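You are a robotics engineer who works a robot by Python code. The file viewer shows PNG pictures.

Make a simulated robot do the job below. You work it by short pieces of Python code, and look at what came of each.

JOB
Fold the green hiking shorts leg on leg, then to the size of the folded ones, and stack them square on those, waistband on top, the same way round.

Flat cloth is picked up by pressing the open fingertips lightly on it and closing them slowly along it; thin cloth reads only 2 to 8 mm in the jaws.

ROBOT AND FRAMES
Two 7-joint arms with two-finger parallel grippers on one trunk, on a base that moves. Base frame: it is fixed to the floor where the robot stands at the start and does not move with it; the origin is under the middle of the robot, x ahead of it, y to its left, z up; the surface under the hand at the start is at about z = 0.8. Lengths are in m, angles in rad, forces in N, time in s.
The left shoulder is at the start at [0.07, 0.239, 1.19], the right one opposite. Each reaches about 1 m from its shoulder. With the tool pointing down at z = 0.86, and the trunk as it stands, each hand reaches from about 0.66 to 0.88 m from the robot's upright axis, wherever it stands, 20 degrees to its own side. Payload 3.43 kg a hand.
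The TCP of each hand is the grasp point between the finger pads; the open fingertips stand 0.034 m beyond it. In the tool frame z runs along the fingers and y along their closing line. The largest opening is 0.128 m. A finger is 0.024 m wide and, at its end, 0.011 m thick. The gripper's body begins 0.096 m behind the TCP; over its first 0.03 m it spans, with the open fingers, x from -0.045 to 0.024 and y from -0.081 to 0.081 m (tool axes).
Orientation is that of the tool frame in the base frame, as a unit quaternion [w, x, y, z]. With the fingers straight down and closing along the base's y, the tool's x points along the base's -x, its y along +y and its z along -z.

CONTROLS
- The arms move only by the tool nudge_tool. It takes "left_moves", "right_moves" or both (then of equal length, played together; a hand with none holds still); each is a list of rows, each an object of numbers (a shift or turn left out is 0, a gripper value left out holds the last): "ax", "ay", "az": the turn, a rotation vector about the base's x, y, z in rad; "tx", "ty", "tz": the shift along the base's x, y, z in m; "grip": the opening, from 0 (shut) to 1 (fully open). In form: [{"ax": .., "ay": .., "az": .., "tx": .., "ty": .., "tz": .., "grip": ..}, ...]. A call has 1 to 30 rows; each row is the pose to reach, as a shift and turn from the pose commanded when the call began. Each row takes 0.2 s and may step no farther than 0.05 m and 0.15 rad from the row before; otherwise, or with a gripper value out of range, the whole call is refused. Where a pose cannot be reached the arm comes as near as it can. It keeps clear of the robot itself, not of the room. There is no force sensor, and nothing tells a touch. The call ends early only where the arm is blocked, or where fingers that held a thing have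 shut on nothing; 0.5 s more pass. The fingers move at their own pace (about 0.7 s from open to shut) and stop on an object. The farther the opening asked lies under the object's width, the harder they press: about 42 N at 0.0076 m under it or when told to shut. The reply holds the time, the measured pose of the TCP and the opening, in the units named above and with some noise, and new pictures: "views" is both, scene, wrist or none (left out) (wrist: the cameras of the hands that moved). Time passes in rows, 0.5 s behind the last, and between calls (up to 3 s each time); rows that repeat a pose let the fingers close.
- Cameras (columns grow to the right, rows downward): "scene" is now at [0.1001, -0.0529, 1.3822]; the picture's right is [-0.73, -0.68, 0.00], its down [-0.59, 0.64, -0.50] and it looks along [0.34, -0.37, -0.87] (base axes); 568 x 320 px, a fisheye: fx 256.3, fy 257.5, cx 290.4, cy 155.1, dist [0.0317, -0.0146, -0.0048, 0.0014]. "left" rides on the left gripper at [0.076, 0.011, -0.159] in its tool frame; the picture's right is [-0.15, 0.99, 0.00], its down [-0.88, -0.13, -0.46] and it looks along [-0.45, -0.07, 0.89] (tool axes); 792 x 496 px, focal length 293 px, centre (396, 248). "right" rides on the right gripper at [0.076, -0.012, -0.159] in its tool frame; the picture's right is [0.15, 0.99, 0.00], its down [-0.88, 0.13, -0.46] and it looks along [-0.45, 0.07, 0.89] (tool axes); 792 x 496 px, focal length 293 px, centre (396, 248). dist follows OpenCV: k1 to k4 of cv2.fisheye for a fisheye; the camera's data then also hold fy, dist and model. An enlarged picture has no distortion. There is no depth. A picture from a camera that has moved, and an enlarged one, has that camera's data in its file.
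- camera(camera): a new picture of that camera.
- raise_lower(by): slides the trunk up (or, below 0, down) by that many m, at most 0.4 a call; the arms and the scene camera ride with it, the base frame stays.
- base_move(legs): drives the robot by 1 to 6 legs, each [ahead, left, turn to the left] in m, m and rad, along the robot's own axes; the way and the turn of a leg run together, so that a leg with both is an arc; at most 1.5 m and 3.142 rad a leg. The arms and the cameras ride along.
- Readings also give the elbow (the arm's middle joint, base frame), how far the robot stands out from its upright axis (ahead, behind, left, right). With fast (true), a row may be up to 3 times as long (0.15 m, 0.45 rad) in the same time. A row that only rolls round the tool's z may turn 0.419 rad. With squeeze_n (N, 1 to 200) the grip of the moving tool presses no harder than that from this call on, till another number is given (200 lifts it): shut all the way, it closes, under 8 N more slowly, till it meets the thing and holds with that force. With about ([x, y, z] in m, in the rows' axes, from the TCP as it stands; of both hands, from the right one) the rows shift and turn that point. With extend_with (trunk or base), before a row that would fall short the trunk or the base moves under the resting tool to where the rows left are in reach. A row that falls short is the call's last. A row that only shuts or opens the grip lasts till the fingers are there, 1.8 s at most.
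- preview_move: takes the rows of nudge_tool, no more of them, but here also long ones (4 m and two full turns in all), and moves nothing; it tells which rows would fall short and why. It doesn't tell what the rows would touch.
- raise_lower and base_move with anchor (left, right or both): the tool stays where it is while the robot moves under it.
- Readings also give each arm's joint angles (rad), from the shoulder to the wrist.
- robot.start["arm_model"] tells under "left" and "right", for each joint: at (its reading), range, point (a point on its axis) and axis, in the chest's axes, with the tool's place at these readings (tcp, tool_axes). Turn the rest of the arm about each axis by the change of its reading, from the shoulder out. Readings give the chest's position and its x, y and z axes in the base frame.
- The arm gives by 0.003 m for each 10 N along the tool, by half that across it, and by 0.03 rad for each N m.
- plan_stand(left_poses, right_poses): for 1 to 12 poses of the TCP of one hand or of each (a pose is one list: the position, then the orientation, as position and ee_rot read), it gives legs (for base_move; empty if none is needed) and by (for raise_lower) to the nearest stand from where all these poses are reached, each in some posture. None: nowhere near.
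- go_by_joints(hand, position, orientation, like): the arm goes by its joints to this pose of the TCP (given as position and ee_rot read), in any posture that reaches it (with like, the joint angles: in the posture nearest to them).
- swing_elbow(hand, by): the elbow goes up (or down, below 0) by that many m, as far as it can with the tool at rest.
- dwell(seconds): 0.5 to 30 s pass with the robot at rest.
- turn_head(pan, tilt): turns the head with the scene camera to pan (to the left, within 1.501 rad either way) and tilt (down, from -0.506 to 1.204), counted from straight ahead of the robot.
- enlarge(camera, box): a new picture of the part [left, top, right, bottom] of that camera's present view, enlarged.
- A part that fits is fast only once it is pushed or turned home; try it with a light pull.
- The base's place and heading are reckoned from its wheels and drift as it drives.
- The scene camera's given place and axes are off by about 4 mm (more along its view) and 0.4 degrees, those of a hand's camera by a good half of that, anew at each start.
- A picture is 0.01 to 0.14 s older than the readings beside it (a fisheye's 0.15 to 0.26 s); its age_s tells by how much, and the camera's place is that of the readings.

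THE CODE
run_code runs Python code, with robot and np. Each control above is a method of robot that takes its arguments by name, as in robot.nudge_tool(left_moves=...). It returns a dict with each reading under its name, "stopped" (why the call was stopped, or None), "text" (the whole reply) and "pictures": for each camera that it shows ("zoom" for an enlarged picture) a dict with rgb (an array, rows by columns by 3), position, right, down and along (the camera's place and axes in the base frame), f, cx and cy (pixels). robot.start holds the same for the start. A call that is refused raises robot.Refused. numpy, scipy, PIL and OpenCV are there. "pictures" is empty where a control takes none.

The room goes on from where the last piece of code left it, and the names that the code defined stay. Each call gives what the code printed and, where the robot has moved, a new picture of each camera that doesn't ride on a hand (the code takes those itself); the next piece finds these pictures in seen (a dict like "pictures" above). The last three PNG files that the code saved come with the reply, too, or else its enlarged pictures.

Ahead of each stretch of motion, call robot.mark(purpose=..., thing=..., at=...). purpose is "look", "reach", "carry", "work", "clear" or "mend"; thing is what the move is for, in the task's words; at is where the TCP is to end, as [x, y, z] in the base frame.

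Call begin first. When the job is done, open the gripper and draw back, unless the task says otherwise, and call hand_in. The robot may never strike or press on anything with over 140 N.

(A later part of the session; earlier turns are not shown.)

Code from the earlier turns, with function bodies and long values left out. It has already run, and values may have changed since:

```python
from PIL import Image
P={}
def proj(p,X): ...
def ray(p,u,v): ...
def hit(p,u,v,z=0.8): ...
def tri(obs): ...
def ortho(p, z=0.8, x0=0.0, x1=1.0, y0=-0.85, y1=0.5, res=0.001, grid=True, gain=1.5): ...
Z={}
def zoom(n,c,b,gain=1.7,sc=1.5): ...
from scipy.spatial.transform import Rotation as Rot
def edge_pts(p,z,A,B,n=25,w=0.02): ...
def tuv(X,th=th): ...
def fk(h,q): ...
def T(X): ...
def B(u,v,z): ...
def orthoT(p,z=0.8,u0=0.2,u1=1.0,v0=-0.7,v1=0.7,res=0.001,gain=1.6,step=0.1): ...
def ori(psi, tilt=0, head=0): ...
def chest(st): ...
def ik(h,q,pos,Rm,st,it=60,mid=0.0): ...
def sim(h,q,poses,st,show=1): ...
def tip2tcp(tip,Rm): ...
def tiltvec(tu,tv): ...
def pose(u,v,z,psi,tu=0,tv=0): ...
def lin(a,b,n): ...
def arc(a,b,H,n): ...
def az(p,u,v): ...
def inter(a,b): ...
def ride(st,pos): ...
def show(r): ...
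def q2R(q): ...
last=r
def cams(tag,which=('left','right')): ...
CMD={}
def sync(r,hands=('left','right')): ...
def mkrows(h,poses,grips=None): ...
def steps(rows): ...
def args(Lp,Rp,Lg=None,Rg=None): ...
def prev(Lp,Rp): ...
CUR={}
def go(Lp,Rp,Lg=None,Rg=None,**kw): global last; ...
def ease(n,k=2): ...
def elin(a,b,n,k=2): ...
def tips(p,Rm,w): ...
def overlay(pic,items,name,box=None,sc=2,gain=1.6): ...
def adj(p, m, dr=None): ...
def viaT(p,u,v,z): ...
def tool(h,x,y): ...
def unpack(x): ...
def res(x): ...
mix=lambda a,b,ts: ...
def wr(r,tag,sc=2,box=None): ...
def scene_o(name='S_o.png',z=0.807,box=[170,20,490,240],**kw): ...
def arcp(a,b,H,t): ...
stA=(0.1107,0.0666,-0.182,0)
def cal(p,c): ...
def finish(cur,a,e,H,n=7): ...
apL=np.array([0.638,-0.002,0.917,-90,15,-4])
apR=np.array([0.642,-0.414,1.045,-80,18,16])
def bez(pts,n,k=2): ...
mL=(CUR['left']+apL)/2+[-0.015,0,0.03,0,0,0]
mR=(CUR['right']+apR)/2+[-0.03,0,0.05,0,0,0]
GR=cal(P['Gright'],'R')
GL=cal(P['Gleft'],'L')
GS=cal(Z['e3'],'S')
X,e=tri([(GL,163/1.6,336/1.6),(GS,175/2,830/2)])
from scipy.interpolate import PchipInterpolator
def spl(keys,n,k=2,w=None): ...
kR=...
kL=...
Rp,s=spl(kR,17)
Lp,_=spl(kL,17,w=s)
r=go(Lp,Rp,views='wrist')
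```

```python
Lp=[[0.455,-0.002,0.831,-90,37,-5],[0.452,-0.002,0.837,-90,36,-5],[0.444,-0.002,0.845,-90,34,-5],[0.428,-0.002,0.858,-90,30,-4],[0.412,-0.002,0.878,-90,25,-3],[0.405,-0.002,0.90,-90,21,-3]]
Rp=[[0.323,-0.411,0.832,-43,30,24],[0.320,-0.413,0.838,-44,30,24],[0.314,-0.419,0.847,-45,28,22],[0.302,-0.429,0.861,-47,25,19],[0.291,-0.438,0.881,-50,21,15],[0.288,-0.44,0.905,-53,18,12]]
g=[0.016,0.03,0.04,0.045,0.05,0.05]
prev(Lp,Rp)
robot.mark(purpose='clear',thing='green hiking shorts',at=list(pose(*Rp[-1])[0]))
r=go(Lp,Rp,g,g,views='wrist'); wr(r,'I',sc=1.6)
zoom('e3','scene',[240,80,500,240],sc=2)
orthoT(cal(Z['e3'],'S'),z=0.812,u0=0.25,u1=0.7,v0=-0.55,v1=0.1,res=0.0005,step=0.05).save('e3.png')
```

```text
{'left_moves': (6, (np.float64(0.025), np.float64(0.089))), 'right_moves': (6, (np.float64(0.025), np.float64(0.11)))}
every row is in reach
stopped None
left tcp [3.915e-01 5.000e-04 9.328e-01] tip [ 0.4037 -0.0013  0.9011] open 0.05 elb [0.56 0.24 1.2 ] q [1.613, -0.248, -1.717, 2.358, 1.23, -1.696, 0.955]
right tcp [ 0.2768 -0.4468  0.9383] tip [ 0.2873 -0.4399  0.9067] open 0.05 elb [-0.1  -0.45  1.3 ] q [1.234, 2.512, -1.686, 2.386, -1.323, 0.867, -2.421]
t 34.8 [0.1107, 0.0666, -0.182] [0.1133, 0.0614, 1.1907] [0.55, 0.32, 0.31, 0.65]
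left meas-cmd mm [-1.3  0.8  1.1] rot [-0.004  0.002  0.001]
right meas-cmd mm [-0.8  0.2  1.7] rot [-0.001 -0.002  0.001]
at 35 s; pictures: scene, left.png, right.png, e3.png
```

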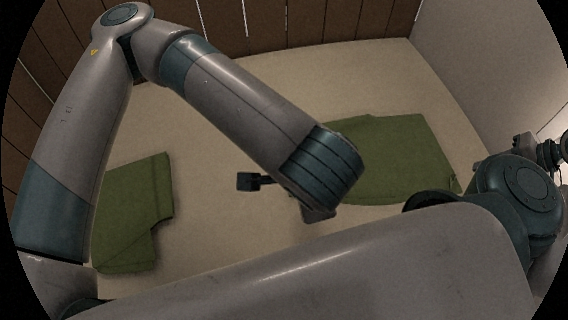

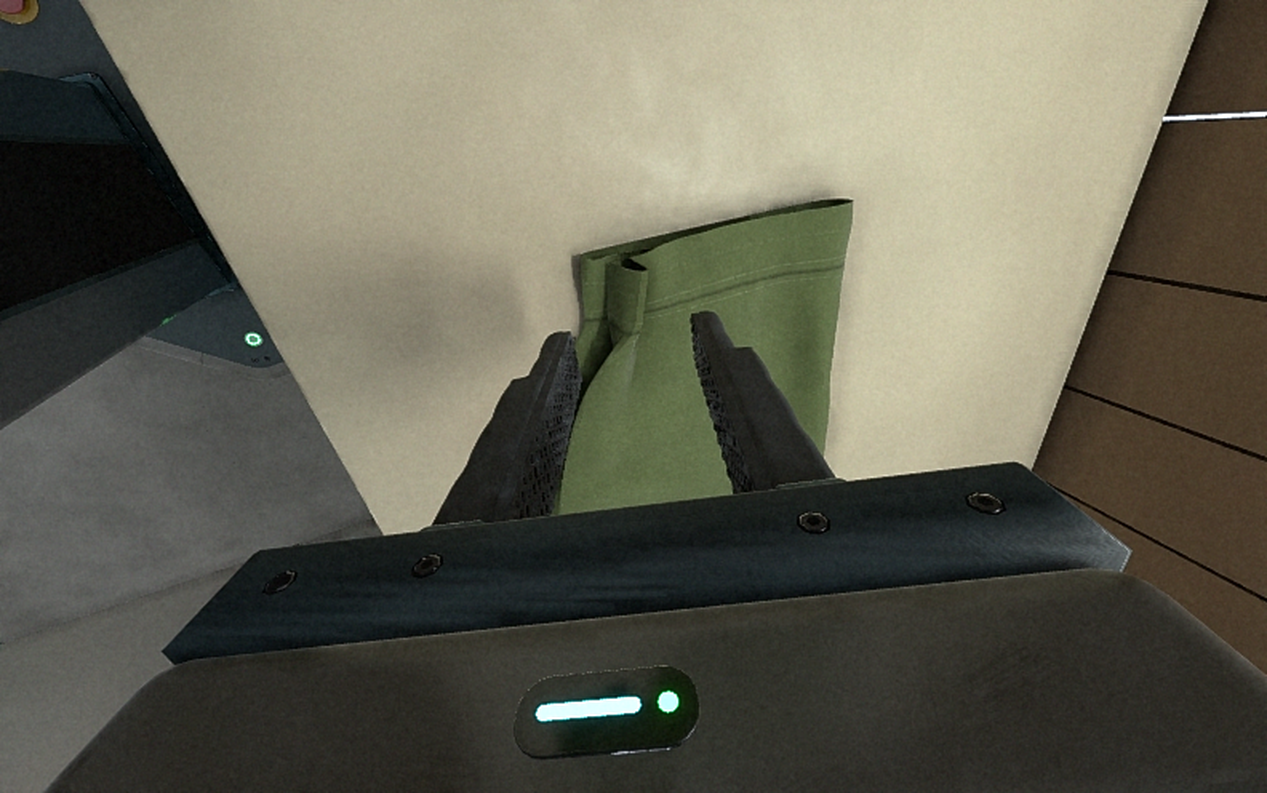

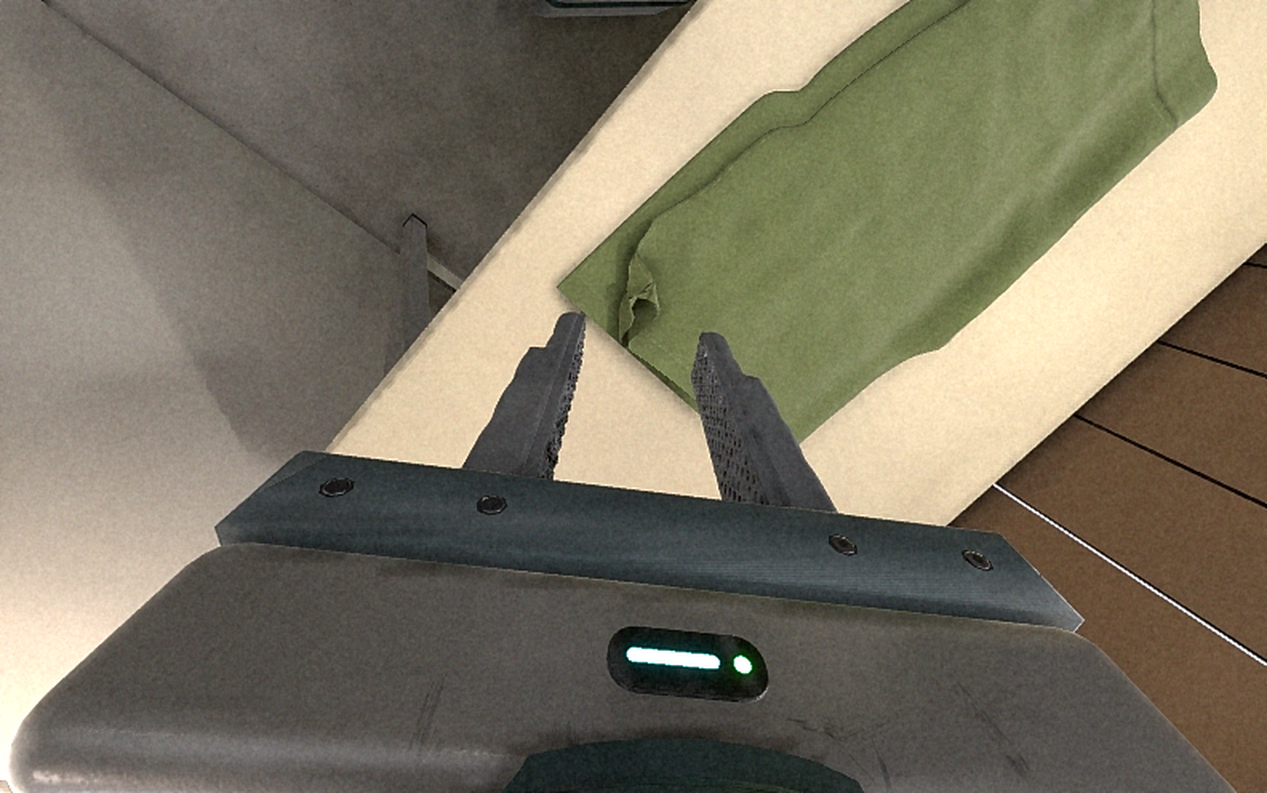

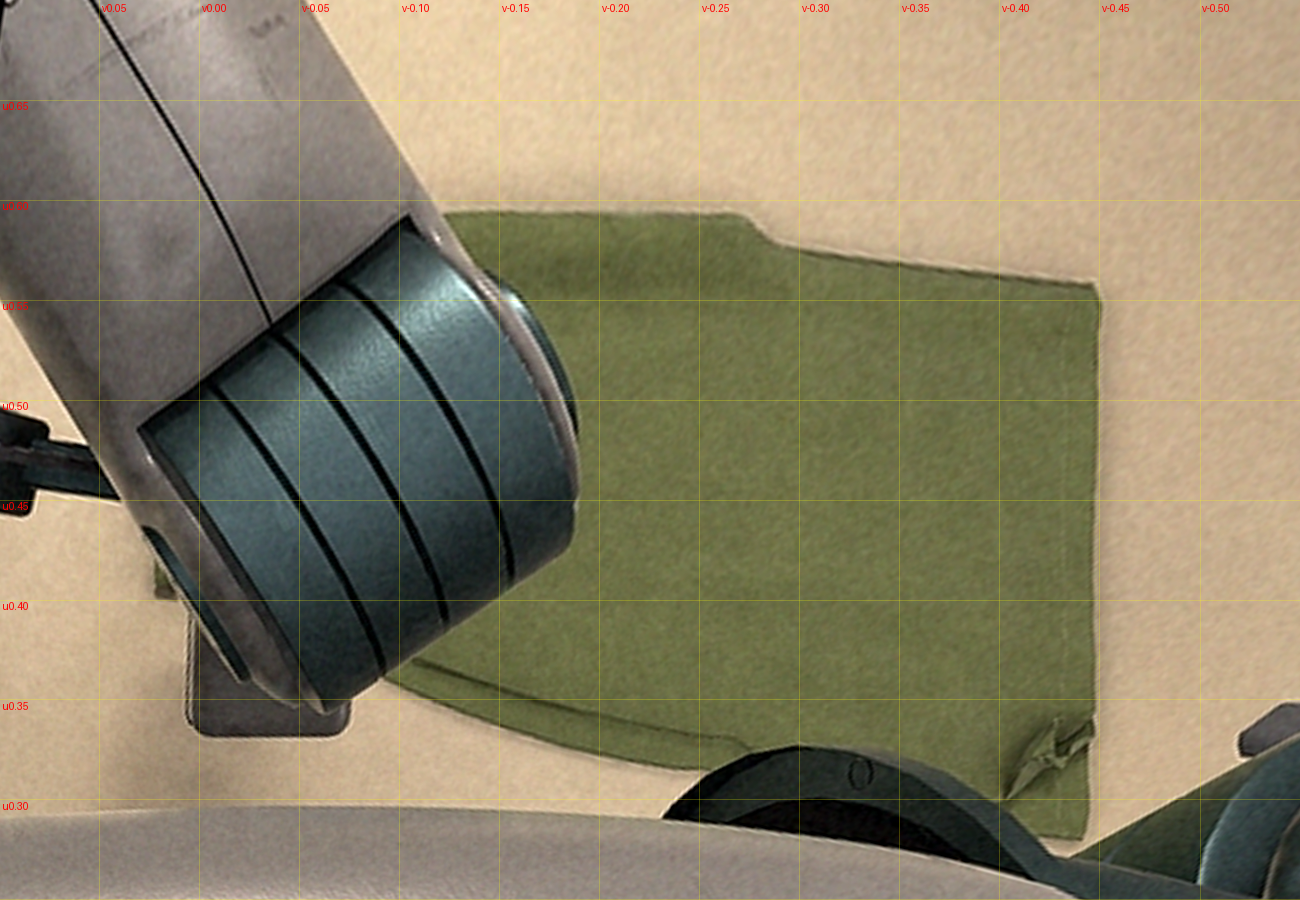

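```python
zoom('g1','left',[340,130,450,230],sc=1.8,gain=2.2); zoom('g2','right',[345,130,455,240],sc=1.8,gain=2.0); zoom('g3','scene',[435,160,475,200],sc=1.6,gain=2)
```

```text
at 35 s; pictures: g1.png, g2.png, g3.png
```

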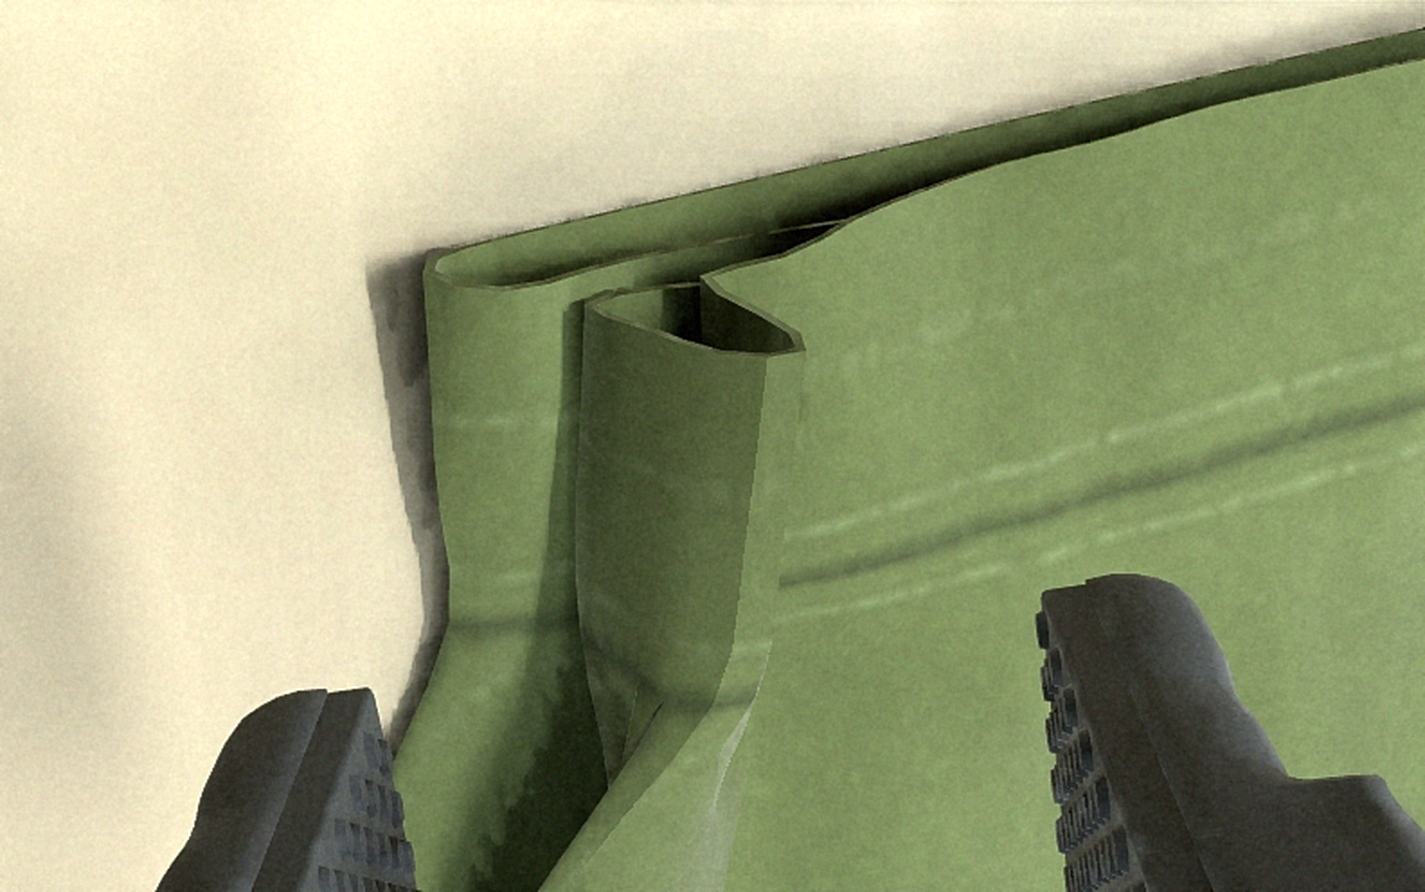

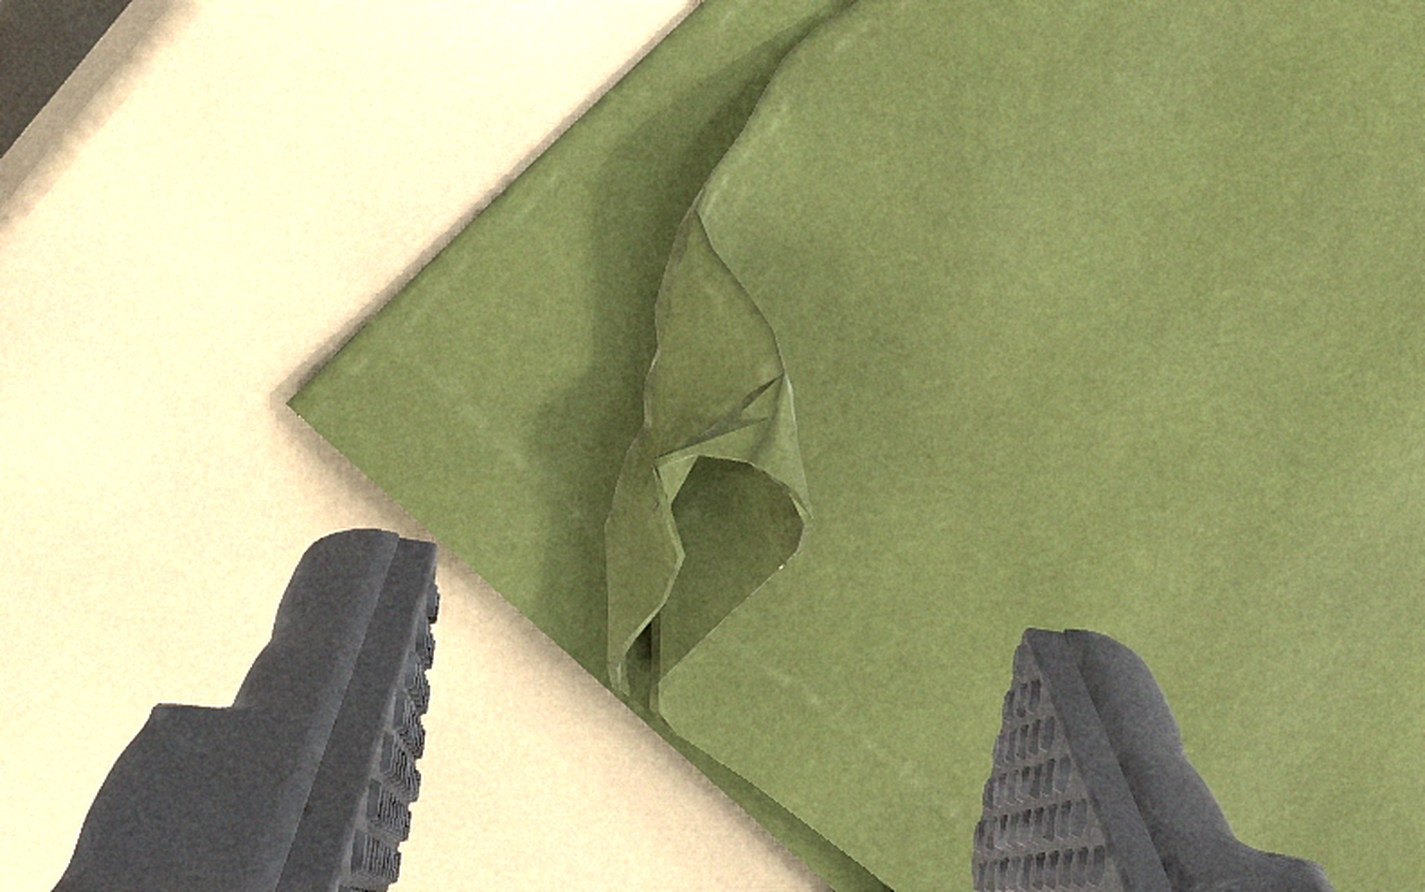

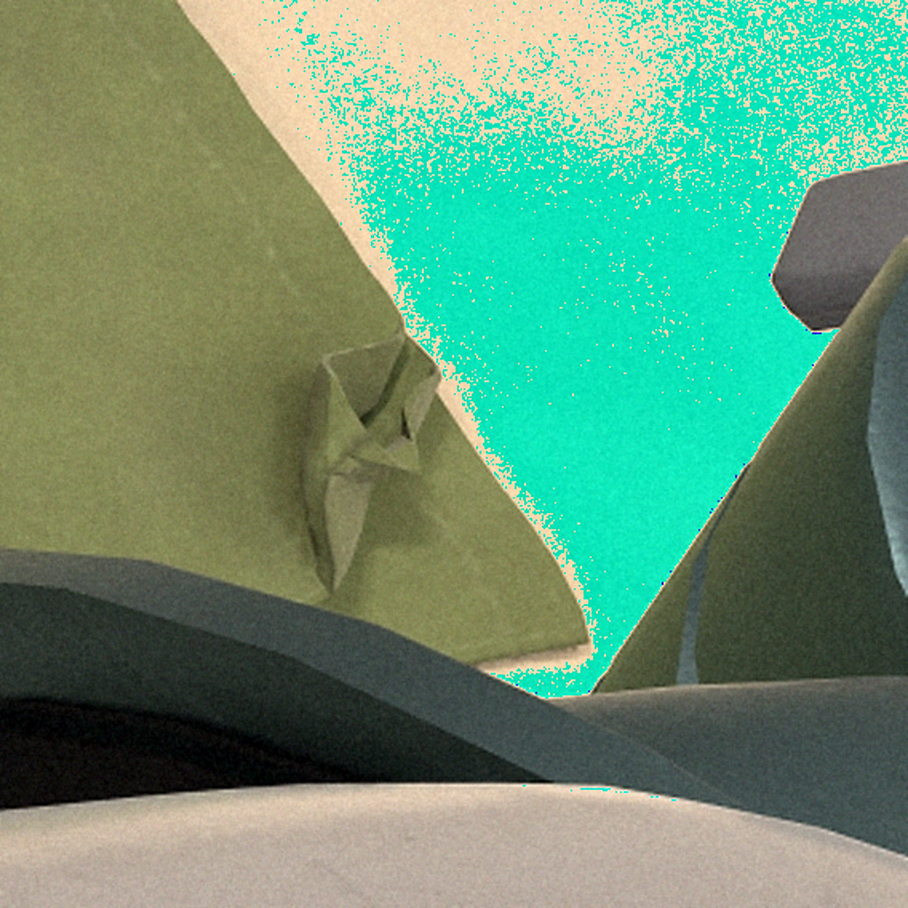

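```python
def zoom(n,c,b,gain=1.7,sc=1.5):
    r=robot.enlarge(camera=c,box=b); p=r['pictures']['zoom']; Z[n]=p
    im=Image.fromarray(np.clip(p['rgb']*float(gain),0,255).astype(np.uint8)); im.resize((int(im.width*sc),int(im.height*sc)),Image.LANCZOS).save(n+'.png')
    return p
g1,g2,g3=cal(Z['g1'],'L'),cal(Z['g2'],'R'),cal(Z['g3'],'S')
for nm,a,b in [('A',(698,208),(333,592)),('C',(795,550),(325,357)),('F',(660,712),(405,335)),('D',(657,463),(418,468)),('low corner',(287,404),(590,645))]:
    X,e=tri([(g2,a[0]/1.8,a[1]/1.8),(g3,b[0]/1.6,b[1]/1.6)]); print(nm,T(X).round(3),np.round(e,1).tolist())
for nm,a,z in [('low seam',(428,262),0.81),('base out',(588,303),0.817),('crease in',(703,275),0.822),('top',(800,348),0.838),('far fold',None,0)]:
    if a: print(nm,T(hit(g1,a[0]/1.8,a[1]/1.8,z)).round(3))
print(T(hit(cal(P['Ileft'],'L'),852/1.6,200/1.6,0.815)).round(3))
zoom('g4','right',[560,0,792,140],sc=1.6)
```

```text
A [ 0.3   -0.403  0.811] [[-0.3, -0.3], [0.1, -0.1]]
C [ 0.339 -0.424  0.817] [[0.1, 0.4], [0.1, 0.5]]
F [ 0.343 -0.451  0.808] [[-4.2, -8.8], [1.6, -7.6]]
D [ 0.316 -0.428  0.816] [[-0.5, -0.7], [0.2, -0.5]]
low corner [ 0.282 -0.453  0.798] [[-2.1, -3.2], [-0.0, -2.7]]
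low seam [0.409 0.022 0.81 ]
base out [0.423 0.016 0.817]
crease in [0.434 0.017 0.822]
top [0.438 0.012 0.838]
[0.598 0.018 0.815]
at 35 s; pictures: g4.png
```

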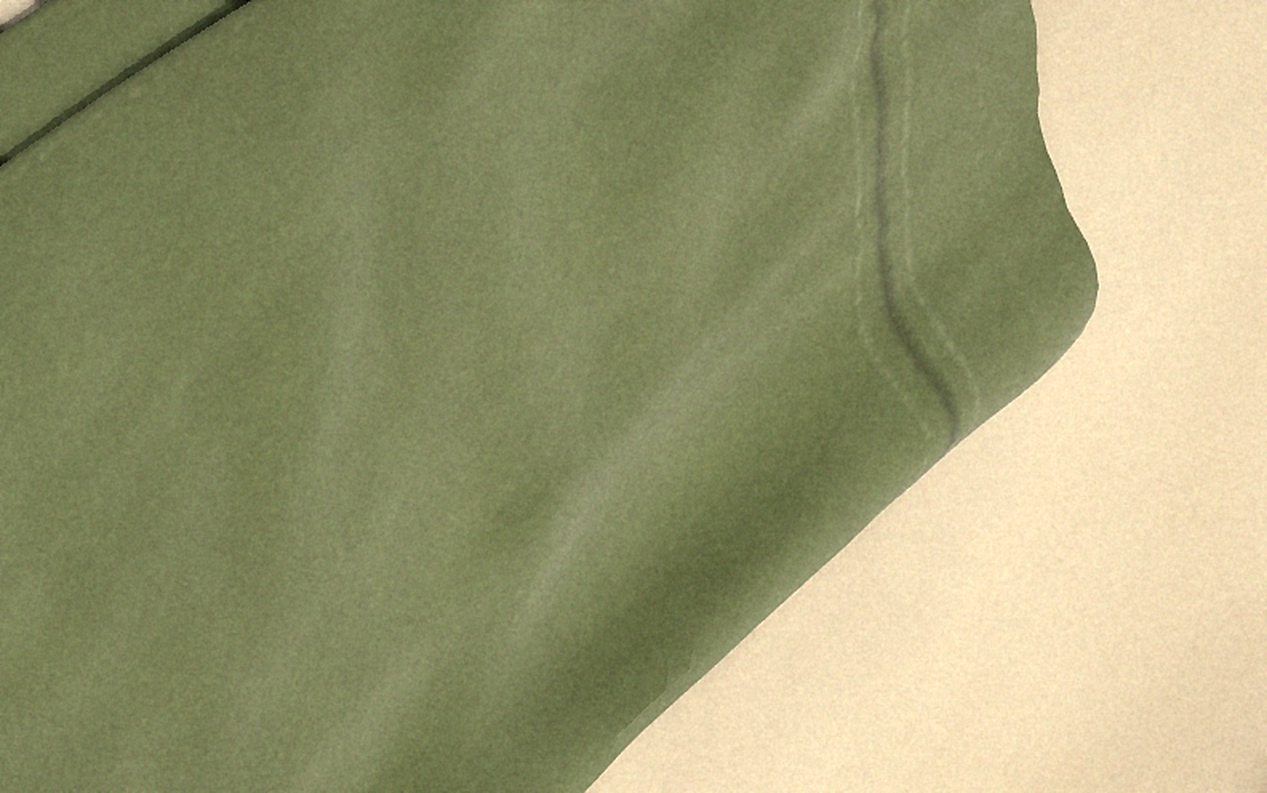

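```python
dR=np.array([-np.cos(np.radians(42)),-np.sin(np.radians(42))])
iL=np.array([0.468,-0.003,0.8025,-90,-4,0]); iR=np.array([0.3455,-0.403,0.8025,-48,4*dR[0],4*dR[1]])
up=lambda x,h: np.array(x,float)+[0,0,h,0,0,0]
Lp=bez([CUR['left'],up(iL,0.085),up(iL,0.06),iL],8); Rp=bez([CUR['right'],up(iR,0.085),up(iR,0.06),iR],8)
Lg=[0.035,0.02,0.008]+[0.008]*5; Rg=list(Lg)
n=7
for i in range(1,n+2):
    t=min(1,i/n); tg=(i-1)/n
    Lp.append(iL+np.array([-0.025*t,0,0.0017*t,0,0,0])); Lg.append(0.008+0.05*tg)
    Rp.append(iR+np.r_[dR*0.028*t,0.002*t,0,0,0]); Rg.append(0.008+0.056*tg)
prev(Lp,Rp)
robot.mark(purpose='mend',thing='green hiking shorts: smooth the two pinched corners',at=list(pose(*Rp[-1])[0]))
r=go(Lp,Rp,Lg,Rg,views='wrist'); wr(r,'J',sc=4,box=[270,120,530,300])
```

```text
{'left_moves': (16, (np.float64(0.024), np.float64(0.124))), 'right_moves': (16, (np.float64(0.026), np.float64(0.129)))}
right hand would fall short: row 4 (row 4: joint 4 at its end (1 is at the shoulder); short by 0.01 m and 0.035 rad; another posture of the arm reaches the last pose; with extend_with the robot looks for a place from which the rows are in reach)
stopped None
left tcp [ 0.4589 -0.0016  0.9034] tip [ 0.4583 -0.0017  0.8694] open 0.0078 elb [0.57 0.32 1.16] q [1.508, -0.044, -1.663, 2.032, 1.484, -1.506, 0.426]
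right tcp [ 0.3326 -0.4126  0.912 ] tip [ 0.3333 -0.4122  0.878 ] open 0.0077 elb [ 0.05 -0.53  1.3 ] q [0.986, 2.131, -1.447, 2.517, -1.714, 1.08, -1.761]
t 36.8 [0.1107, 0.0666, -0.182] [0.1143, 0.0613, 1.1907] [0.57, 0.3, 0.3, 0.69]
left meas-cmd mm [13.5  1.4 65.3] rot [-0.005 -0.053  0.001]
right meas-cmd mm [ 6.1  7.6 73.6] rot [ 0.057 -0.074 -0.017]
at 37 s; pictures: scene, left.png, right.png
```

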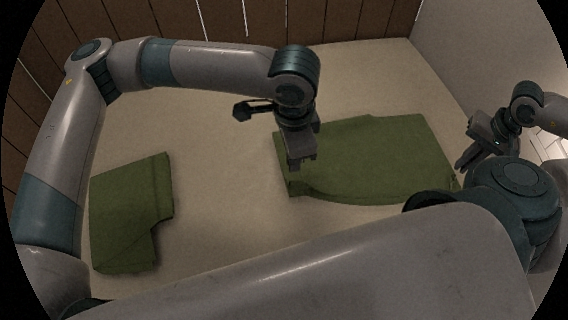

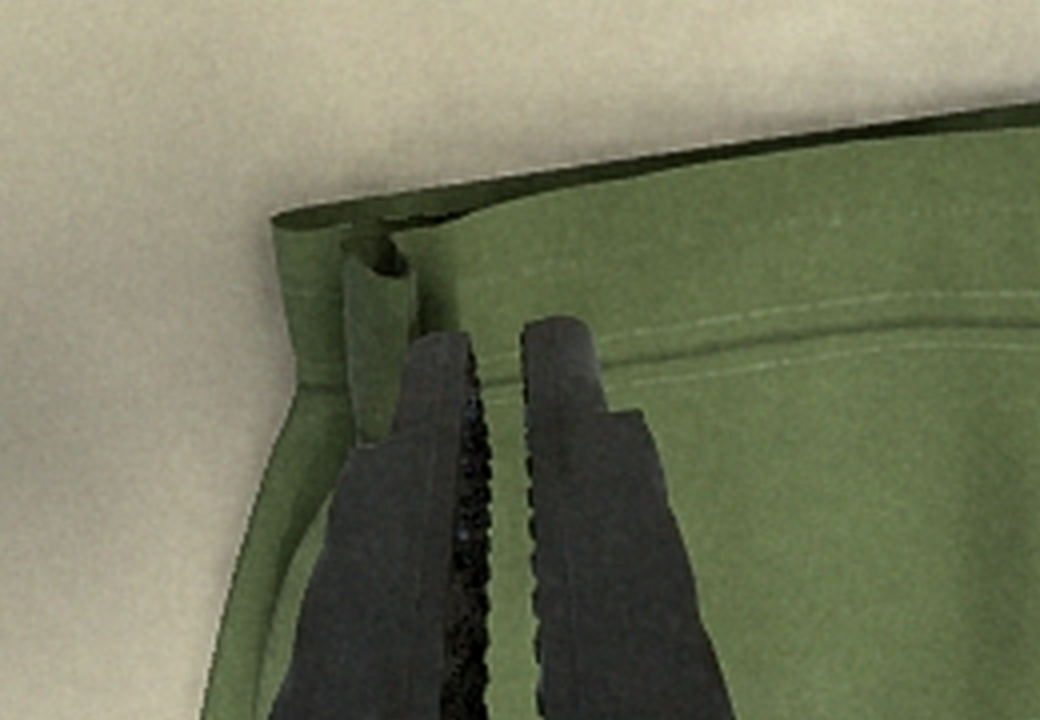

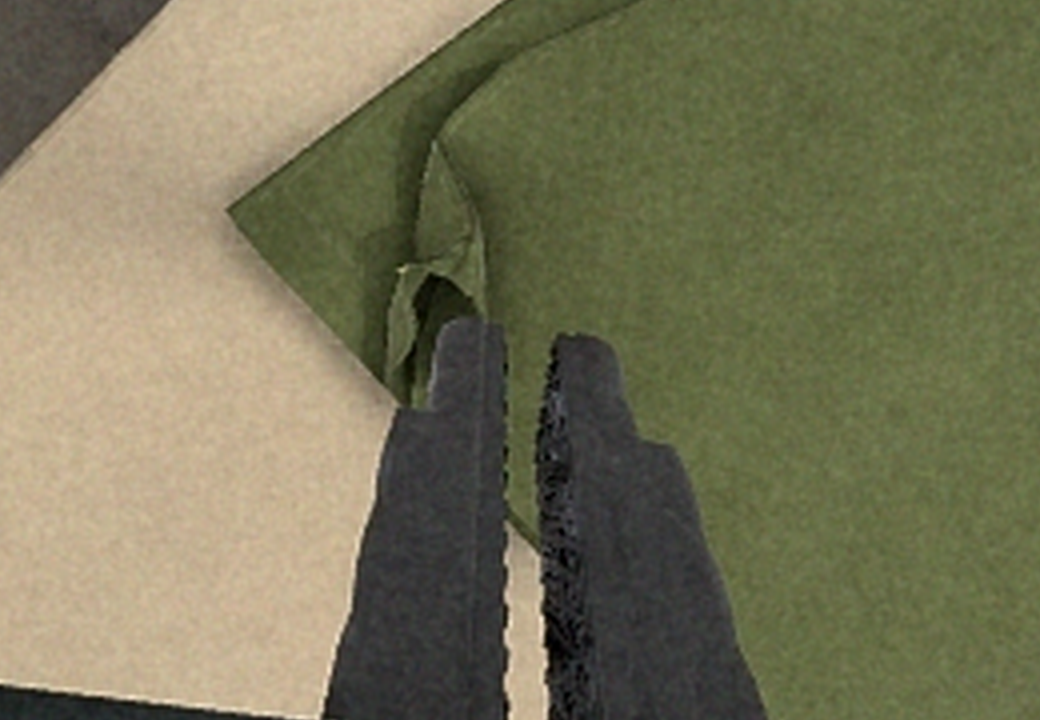

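```python
print(last['text'][-500:])
def resync(r,hs=('left','right'),psi=None):
    for h in hs:
        p=np.array(r[h+'_position'])-B(-0.001,0.001,0.0012); Rm=q2R(r[h+'_ee_rot']); CMD[h]=(p,Rm)
        z=T(Rm[:,2]); tl=np.degrees(np.arccos(-z[2])); hd=np.arctan2(z[1],z[0]); tu,tv=tl*np.cos(hd),tl*np.sin(hd)
        Y=ori(0,*tiltvec(tu,tv)); ps=-np.degrees(Rot.from_matrix(Y.T@Rm).as_rotvec()[2])
        ps=CUR[h][3]+(ps-CUR[h][3]+180)%360-180
        CUR[h]=np.r_[T(p+0.034*Rm[:,2]),ps,tu,tv]; print(h,CUR[h].round(4))
resync(last)
side=np.array([-np.sin(np.radians(42)),np.cos(np.radians(42))])
iR=np.r_[0.345,-0.402,0.8032,-48,3*dR+4*side]
Lp=mix(CUR['left'],iL,[0.3,0.62,0.87,1]); Rp=mix(CUR['right'],iR,[0.3,0.62,0.87,1])
for k,(a,b) in enumerate(zip(Lp,Rp)):
    s=[0.5,0.9,1,1][k]; a[:2]=CUR['left'][:2]+(iL[:2]-CUR['left'][:2])*s; b[:2]=CUR['right'][:2]+(iR[:2]-CUR['right'][:2])*s
Lg=[0.008]*4; Rg=list(Lg)
n=7
for i in range(1,n+2):
    t=min(1,i/n); tg=(i-1)/n
    Lp.append(iL+np.array([-0.025*t,0,0.0017*t,0,0,0])); Lg.append(0.008+0.05*tg)
    Rp.append(iR+np.r_[dR*0.028*t,0.0015*t,0,0,0]); Rg.append(0.008+0.056*tg)
def prev(Lp,Rp):
    a=args(Lp,Rp); print({k:(len(v),[float(x) for x in steps(v)]) for k,v in a.items()}); t=robot.preview_move(**a)['text']; print(t); return t.startswith('every row')
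prev(Lp,Rp)
```

```text
4 (row 4: joint 4 at its end (1 is at the shoulder); short by 0.01 m and 0.035 rad)
left joints allow a turn about the tool's z of: [3.316, -2.618]
right joints allow a turn about the tool's z of: [4.712, -1.222]
trunk travel left (down, up): [-0.67, 0.27]
robot x, y, heading: [0.1107, 0.0666, -0.182]
stands out: [0.57, 0.3, 0.3, 0.69]
chest position: [0.1143, 0.0613, 1.1907]
chest axes: [[0.9836, -0.1803, -0.002], [0.1803, 0.9836, 0.0023], [0.0015, -0.0027, 1.0]]
head pan, tilt: [-0.351, 1.052]
left [ 4.59300e-01 -2.70000e-03  8.68200e-01 -8.99749e+01 -9.41800e-01
 -2.90200e-01]
right [  0.3343  -0.4132   0.8768 -48.9658   1.2523   0.5786]
{'left_moves': (12, [0.021, 0.017]), 'right_moves': (12, [0.025, 0.035])}
every row is in reach
at 37 s; pictures: scene
```

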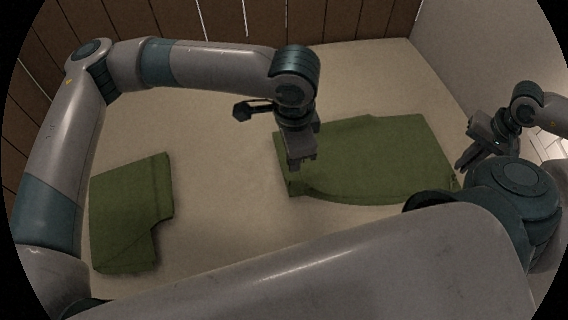

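```python
robot.mark(purpose='mend',thing='green hiking shorts: smooth the two pinched corners',at=list(pose(*Rp[-1])[0]))
r=go(Lp[:4],Rp[:4],Lg[:4],Rg[:4])
dev=[T(np.array(r[h+'_position'])-CMD[h][0]) for h in('left','right')]
if all(np.abs(d[:2]).max()<0.003 and 0.001<d[2]<0.006 for d in dev):
    r=go(Lp[4:],Rp[4:],Lg[4:],Rg[4:],views='wrist'); wr(r,'J',sc=4,box=[270,120,530,300])
else:
    w=cams('J'); wr({'pictures':w},'J',sc=4,box=[270,120,530,300])
```

```text
stopped None
left tcp [ 0.4693 -0.002   0.8403] tip [ 0.4669 -0.0023  0.8064] open 0.0078 elb [0.56 0.33 1.12] q [1.407, -0.028, -1.74, 1.939, 1.419, -1.449, 0.33]
right tcp [ 0.3463 -0.4003  0.8395] tip [ 0.3434 -0.3997  0.8056] open 0.0077 elb [ 0.13 -0.56  1.26] q [0.929, 1.911, -1.553, 2.431, -1.838, 1.091, -1.635]
t 38.1 [0.1107, 0.0666, -0.182] [0.114, 0.0618, 1.1893] [0.57, 0.3, 0.3, 0.73]
left meas-cmd mm [-1.1  1.   3.9] rot [-0.007  0.001 -0.001]
right meas-cmd mm [-1.6  2.3  2.4] rot [-0.    -0.001 -0.003]
stopped None
left tcp [ 0.4455 -0.0021  0.8417] tip [ 0.4434 -0.0022  0.8078] open 0.0581 elb [0.56 0.32 1.11] q [1.403, -0.047, -1.747, 1.998, 1.401, -1.461, 0.41]
right tcp [ 0.3268 -0.419   0.8407] tip [ 0.3242 -0.4182  0.8068] open 0.0638 elb [ 0.1  -0.55  1.28] q [0.913, 1.986, -1.587, 2.417, -1.826, 1.023, -1.724]
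t 40.1 [0.1107, 0.0666, -0.182] [0.1144, 0.0617, 1.189] [0.57, 0.3, 0.3, 0.72]
left meas-cmd mm [0.2 0.9 3.6] rot [-0.003 -0.007  0.002]
right meas-cmd mm [-0.3  2.3  2.1] rot [ 0.006 -0.007 -0.002]
at 40 s; pictures: scene, left.png, right.png
```

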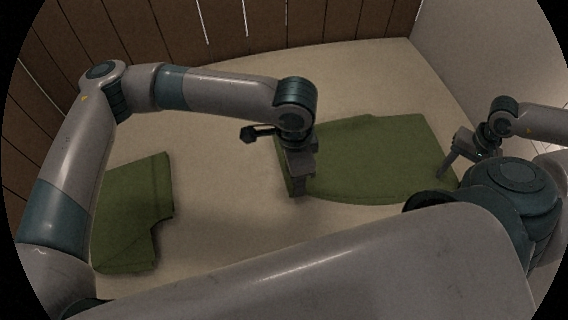

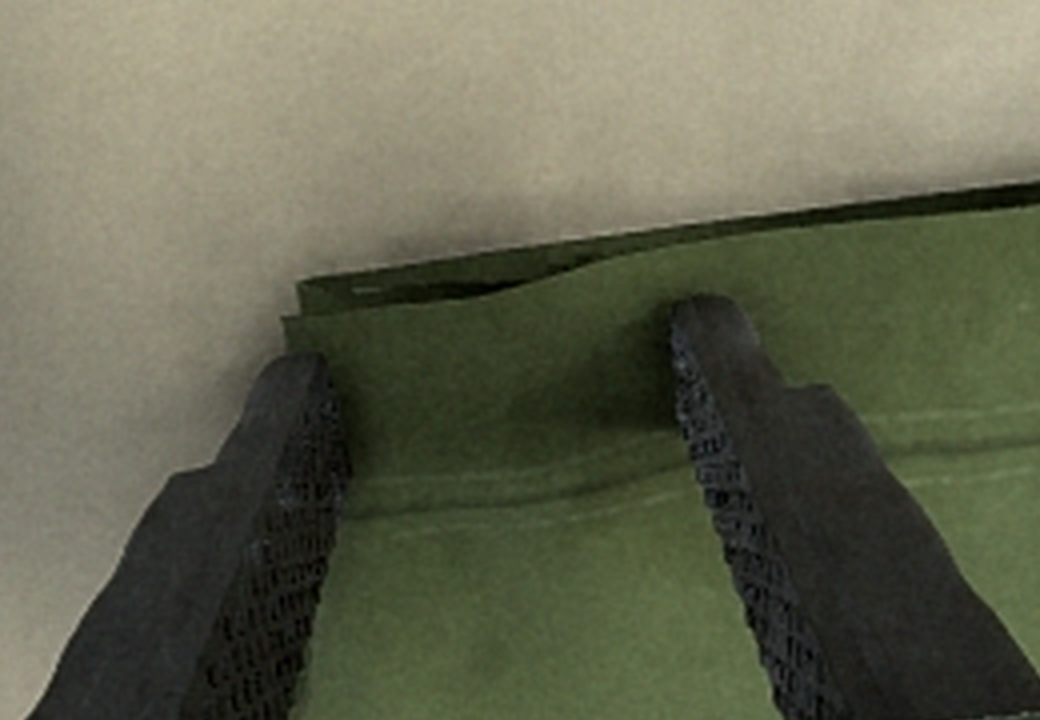

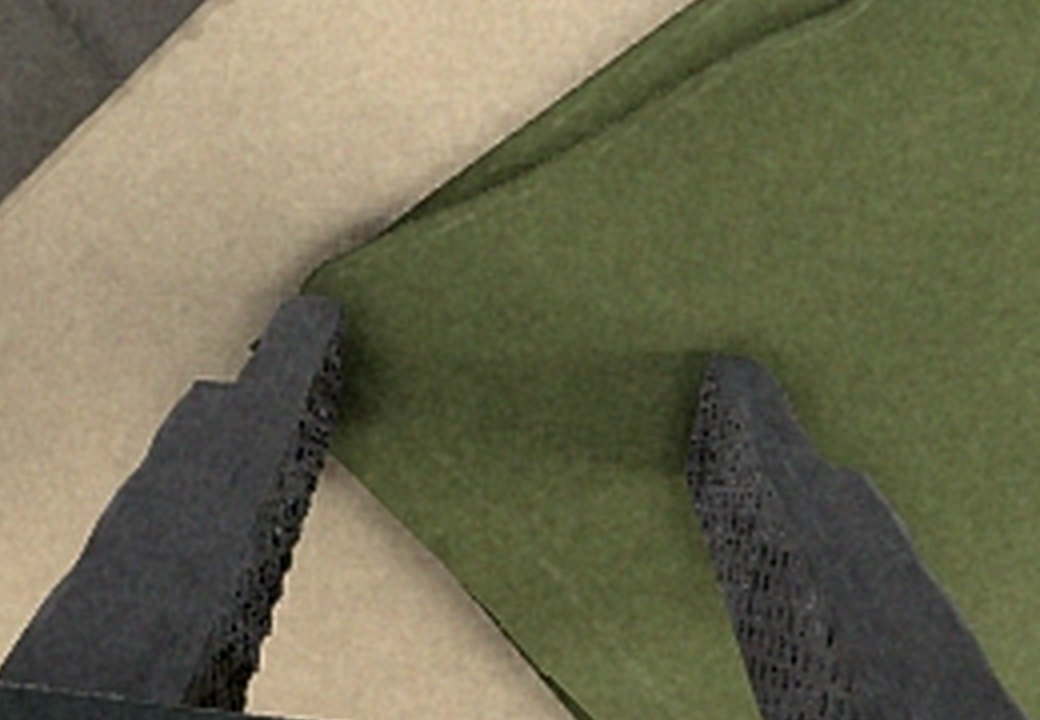

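```python
preL=np.array([0.423,0.0,0.86,0,4,-5]); preR=np.array([0.583,0.0,0.86,-180,-6,-5])
def path(keys,w,n,k=2): return spl(keys,n,k,w=w)[0]
cL,cR=CUR['left'],CUR['right']
Rp=path([cR,cR+[0,0,0.035,-6,1,2],[0.40,-0.36,0.885,-78,0,3],[0.54,-0.16,0.89,-140,-4,-2],preR],[0,0.13,0.35,0.72,1],19)
Lp=path([cL,cL+[0,0,0.035,4,1,0],[0.435,0.0,0.87,-60,0,-1],[0.425,0.0,0.868,-12,3,-4],preL],[0,0.13,0.35,0.8,1],19)
prev(Lp,Rp)
fl=lambda u,v,z,tv,psi,tu:[u,v,z,psi,tu,tv]
seq=[(-0.025,0.803,-10),(0.03,0.9,-10),(0.15,0.96,-10),(0.27,0.98,-5),(0.22,1.0,5),(0.1,0.92,12),(0.0,0.84,18)]
prev(Lp[::3]+[fl(0.423,*s,0,4) for s in seq],Rp[::3]+[fl(0.583,*s,-180,-6) for s in seq])
o=sim('right',last['right_joint angles'],[pose(*x) for x in Rp[::3]+[fl(0.583,*s,-180,-6) for s in seq]],stA,1)
o=sim('left',last['left_joint angles'],[pose(*x) for x in Lp[::3]+[fl(0.423,*s,0,4) for s in seq]],stA,1)
```

```text
{'left_moves': (19, [0.015, 0.145]), 'right_moves': (19, [0.043, 0.188])}
every row is in reach
{'left_moves': (14, [0.148, 0.401]), 'right_moves': (14, [0.148, 0.545])}
left hand would fall short: row 10, 11, 12 (row 10: joint 4 at its end (1 is at the shoulder); short by 0.031 m and 0.0 rad; another posture of the arm reaches the last pose; with extend_with the robot looks for a place from which the rows are in reach)
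0 tcp [ 0.327 -0.422  0.844] err 0.000 q [ 0.91  1.98 -1.57  2.39 -1.79  1.03 -1.75] elb [ 0.1  -0.55  1.28] wr [ 0.35 -0.43  1.08]
1 tcp [ 0.332 -0.418  0.885] err 0.000 q [ 0.96  2.06 -1.48  2.42 -1.66  1.08 -1.67] elb [ 0.08 -0.54  1.29] wr [ 0.34 -0.43  1.12]
2 tcp [ 0.401 -0.361  0.919] err 0.000 q [ 1.01  1.87 -1.28  2.47 -1.62  1.26 -1.06] elb [ 0.14 -0.56  1.25] wr [ 0.4  -0.37  1.15]
3 tcp [ 0.475 -0.273  0.923] err 0.000 q [ 1.06  1.46 -1.14  2.44 -1.63  1.56 -0.22] elb [ 0.29 -0.55  1.16] wr [ 0.48 -0.28  1.16]
4 tcp [ 0.539 -0.167  0.924] err 0.000 q [ 1.15  1.03 -1.15  2.31 -1.63  1.8   0.58] elb [ 0.44 -0.47  1.1 ] wr [ 0.56 -0.16  1.16]
5 tcp [ 0.574 -0.066  0.912] err 0.000 q [ 1.19  0.72 -1.21  2.15 -1.67  1.88  1.18] elb [ 0.52 -0.37  1.07] wr [ 0.6  -0.05  1.15]
6 tcp [0.587 0.003 0.894] err 0.000 q [ 1.18  0.54 -1.25  2.03 -1.72  1.91  1.52] elb [ 0.55 -0.3   1.06] wr [0.61 0.02 1.13]
7 tcp [ 0.587 -0.019  0.836] err 0.000 q [ 1.12  0.55 -1.34  1.99 -1.83  1.89  1.47] elb [ 0.54 -0.31  1.03] wr [0.61 0.02 1.07]
8 tcp [0.587 0.036 0.933] err 0.000 q [ 1.28  0.42 -1.27  1.97 -1.64  2.01  1.61] elb [ 0.58 -0.25  1.08] wr [0.61 0.08 1.16]
9 tcp [0.587 0.156 0.993] err 0.000 q [ 1.43  0.14 -1.3   1.74 -1.54  2.01  1.7 ] elb [ 0.61 -0.13  1.14] wr [0.61 0.2  1.22]
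10 tcp [0.587 0.273 1.014] err 0.000 q [ 1.47 -0.1  -1.28  1.47 -1.59  1.94  1.65] elb [ 0.59 -0.03  1.16] wr [0.61 0.29 1.25]
11 tcp [0.587 0.217 1.034] err 0.000 q [ 1.43  0.1  -1.17  1.72 -1.56  1.87  1.69] elb [ 0.61 -0.12  1.14] wr [0.61 0.2  1.27]
12 tcp [0.587 0.093 0.953] err 0.000 q [ 1.22  0.46 -1.13  2.02 -1.64  1.74  1.57] elb [ 0.57 -0.27  1.06] wr [0.61 0.04 1.18]
13 tcp [ 0.586 -0.01   0.872] err 0.000 q [ 1.    0.76 -1.09  2.1  -1.71  1.54  1.3 ] elb [ 0.49 -0.39  1.02] wr [ 0.61 -0.08  1.1 ]
0 tcp [ 0.445 -0.003  0.844] err 0.000 q [ 1.4  -0.05 -1.74  1.97  1.42 -1.46  0.39] elb [0.56 0.32 1.11] wr [ 0.46 -0.    1.08]
1 tcp [ 0.444 -0.003  0.882] err 0.000 q [ 1.46 -0.06 -1.68  2.02  1.46 -1.51  0.56] elb [0.56 0.32 1.14] wr [ 0.45 -0.    1.12]
2 tcp [0.435 0.001 0.904] err 0.000 q [ 1.48 -0.06 -1.64  2.09  1.45 -1.55  1.02] elb [0.57 0.32 1.15] wr [0.43 0.   1.14]
3 tcp [0.429 0.001 0.904] err 0.000 q [ 1.46 -0.06 -1.63  2.12  1.4  -1.56  1.42] elb [0.56 0.32 1.14] wr [0.42 0.01 1.14]
4 tcp [0.425 0.002 0.903] err 0.000 q [ 1.43 -0.05 -1.62  2.16  1.36 -1.58  1.77] elb [0.56 0.32 1.13] wr [0.41 0.02 1.14]
5 tcp [0.422 0.003 0.9  ] err 0.000 q [ 1.41 -0.05 -1.62  2.18  1.32 -1.6   2.02] elb [0.56 0.32 1.12] wr [0.41 0.02 1.13]
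6 tcp [0.421 0.003 0.894] err 0.000 q [ 1.39 -0.04 -1.62  2.19  1.29 -1.61  2.14] elb [0.56 0.32 1.11] wr [0.4  0.02 1.13]
7 tcp [ 0.421 -0.019  0.836] err 0.000 q [ 1.28 -0.03 -1.71  2.15  1.1  -1.5   2.1 ] elb [0.55 0.33 1.06] wr [0.4  0.02 1.07]
8 tcp [0.421 0.036 0.933] err 0.000 q [ 1.42  0.07 -1.53  2.32  1.33 -1.58  2.15] elb [0.56 0.37 1.13] wr [0.4  0.08 1.17]
9 tcp [0.421 0.156 0.993] err 0.006 q [ 1.49  0.38 -1.35  2.51  1.56 -1.62  2.03] elb [0.53 0.5  1.16] wr [0.41 0.19 1.23]
10 tcp [0.421 0.273 1.014] err 0.028 q [ 1.37  0.64 -1.08  2.51  1.75 -1.85  1.77] elb [0.47 0.6  1.13] wr [0.44 0.29 1.25]
11 tcp [0.421 0.217 1.034] err 0.000 q [ 1.51  0.35 -1.2   2.51  1.81 -1.93  2.09] elb [0.54 0.49 1.18] wr [0.4  0.2  1.27]
12 tcp [0.421 0.093 0.953] err 0.000 q [ 1.42 -0.01 -1.47  2.25  1.58 -1.96  2.18] elb [0.56 0.34 1.13] wr [0.4  0.04 1.18]
13 tcp [ 0.421 -0.01   0.872] err 0.000 q [ 1.32 -0.27 -1.66  1.89  1.43 -1.93  2.1 ] elb [0.54 0.23 1.09] wr [ 0.4  -0.08  1.1 ]
at 40 s; pictures: scene
```

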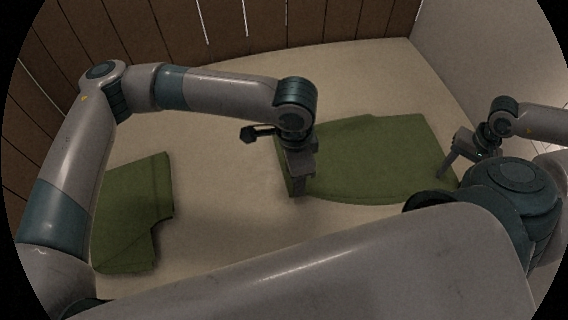

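```python
tuL,tuR=-4,-7
preL=np.array([0.422,0.0,0.86,0,tuL,-5]); preR=np.array([0.583,0.0,0.86,-180,tuR,-5])
Rp=path([cR,cR+[0,0,0.035,-12,1,2],[0.40,-0.36,0.885,-88,0,3],[0.54,-0.16,0.89,-142,-4,-2],preR],[0,0.11,0.32,0.71,1],20)
Lp=path([cL,cL+[0,0,0.035,8,0,0],[0.435,0.0,0.87,-62,-4,-1],[0.425,0.0,0.868,-26,-4,-4],preL],[0,0.11,0.32,0.71,1],20)
prev(Lp,Rp)
prev(Lp[1::3]+[fl(0.425,*s,0,tuL) for s in seq],Rp[1::3]+[fl(0.586,*s,-180,tuR) for s in seq])
```

```text
{'left_moves': (20, [0.015, 0.097]), 'right_moves': (20, [0.038, 0.138])}
every row is in reach
{'left_moves': (14, [0.148, 0.28]), 'right_moves': (14, [0.148, 0.411])}
every row is in reach
at 40 s; pictures: scene
```

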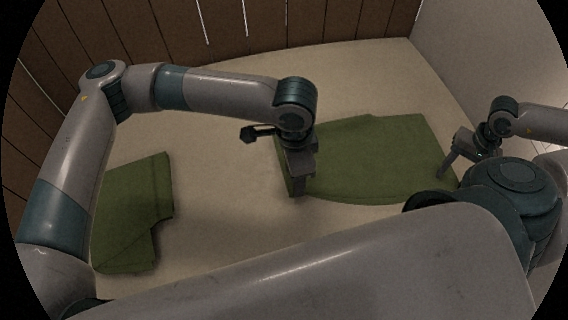

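```python
robot.mark(purpose='reach',thing='green hiking shorts, waistband',at=list(pose(*preR)[0]))
r=go(Lp[:5],Rp[:5],views='wrist'); wr(r,'K',sc=4,box=[270,120,530,300])
zoom('g3','scene',[400,130,480,210],sc=1.6)
```

```text
stopped None
left tcp [ 4.417e-01 -3.000e-04  8.968e-01] tip [ 4.392e-01 -6.000e-04  8.629e-01] open 0.058 elb [0.57 0.32 1.14] q [1.461, -0.038, -1.642, 2.046, 1.501, -1.52, 0.756]
right tcp [ 0.3555 -0.3969  0.9052] tip [ 0.3546 -0.3952  0.8713] open 0.0636 elb [ 0.09 -0.55  1.28] q [0.993, 2.025, -1.401, 2.477, -1.642, 1.154, -1.276]
t 41.6 [0.1107, 0.0666, -0.182] [0.1147, 0.0611, 1.1898] [0.57, 0.3, 0.3, 0.72]
left meas-cmd mm [-0.1  0.9  1.6] rot [-0.003  0.004  0.006]
right meas-cmd mm [-1.3  2.1  0.9] rot [-0.001  0.003 -0.003]
at 42 s; pictures: scene, left.png, right.png, g3.png
```

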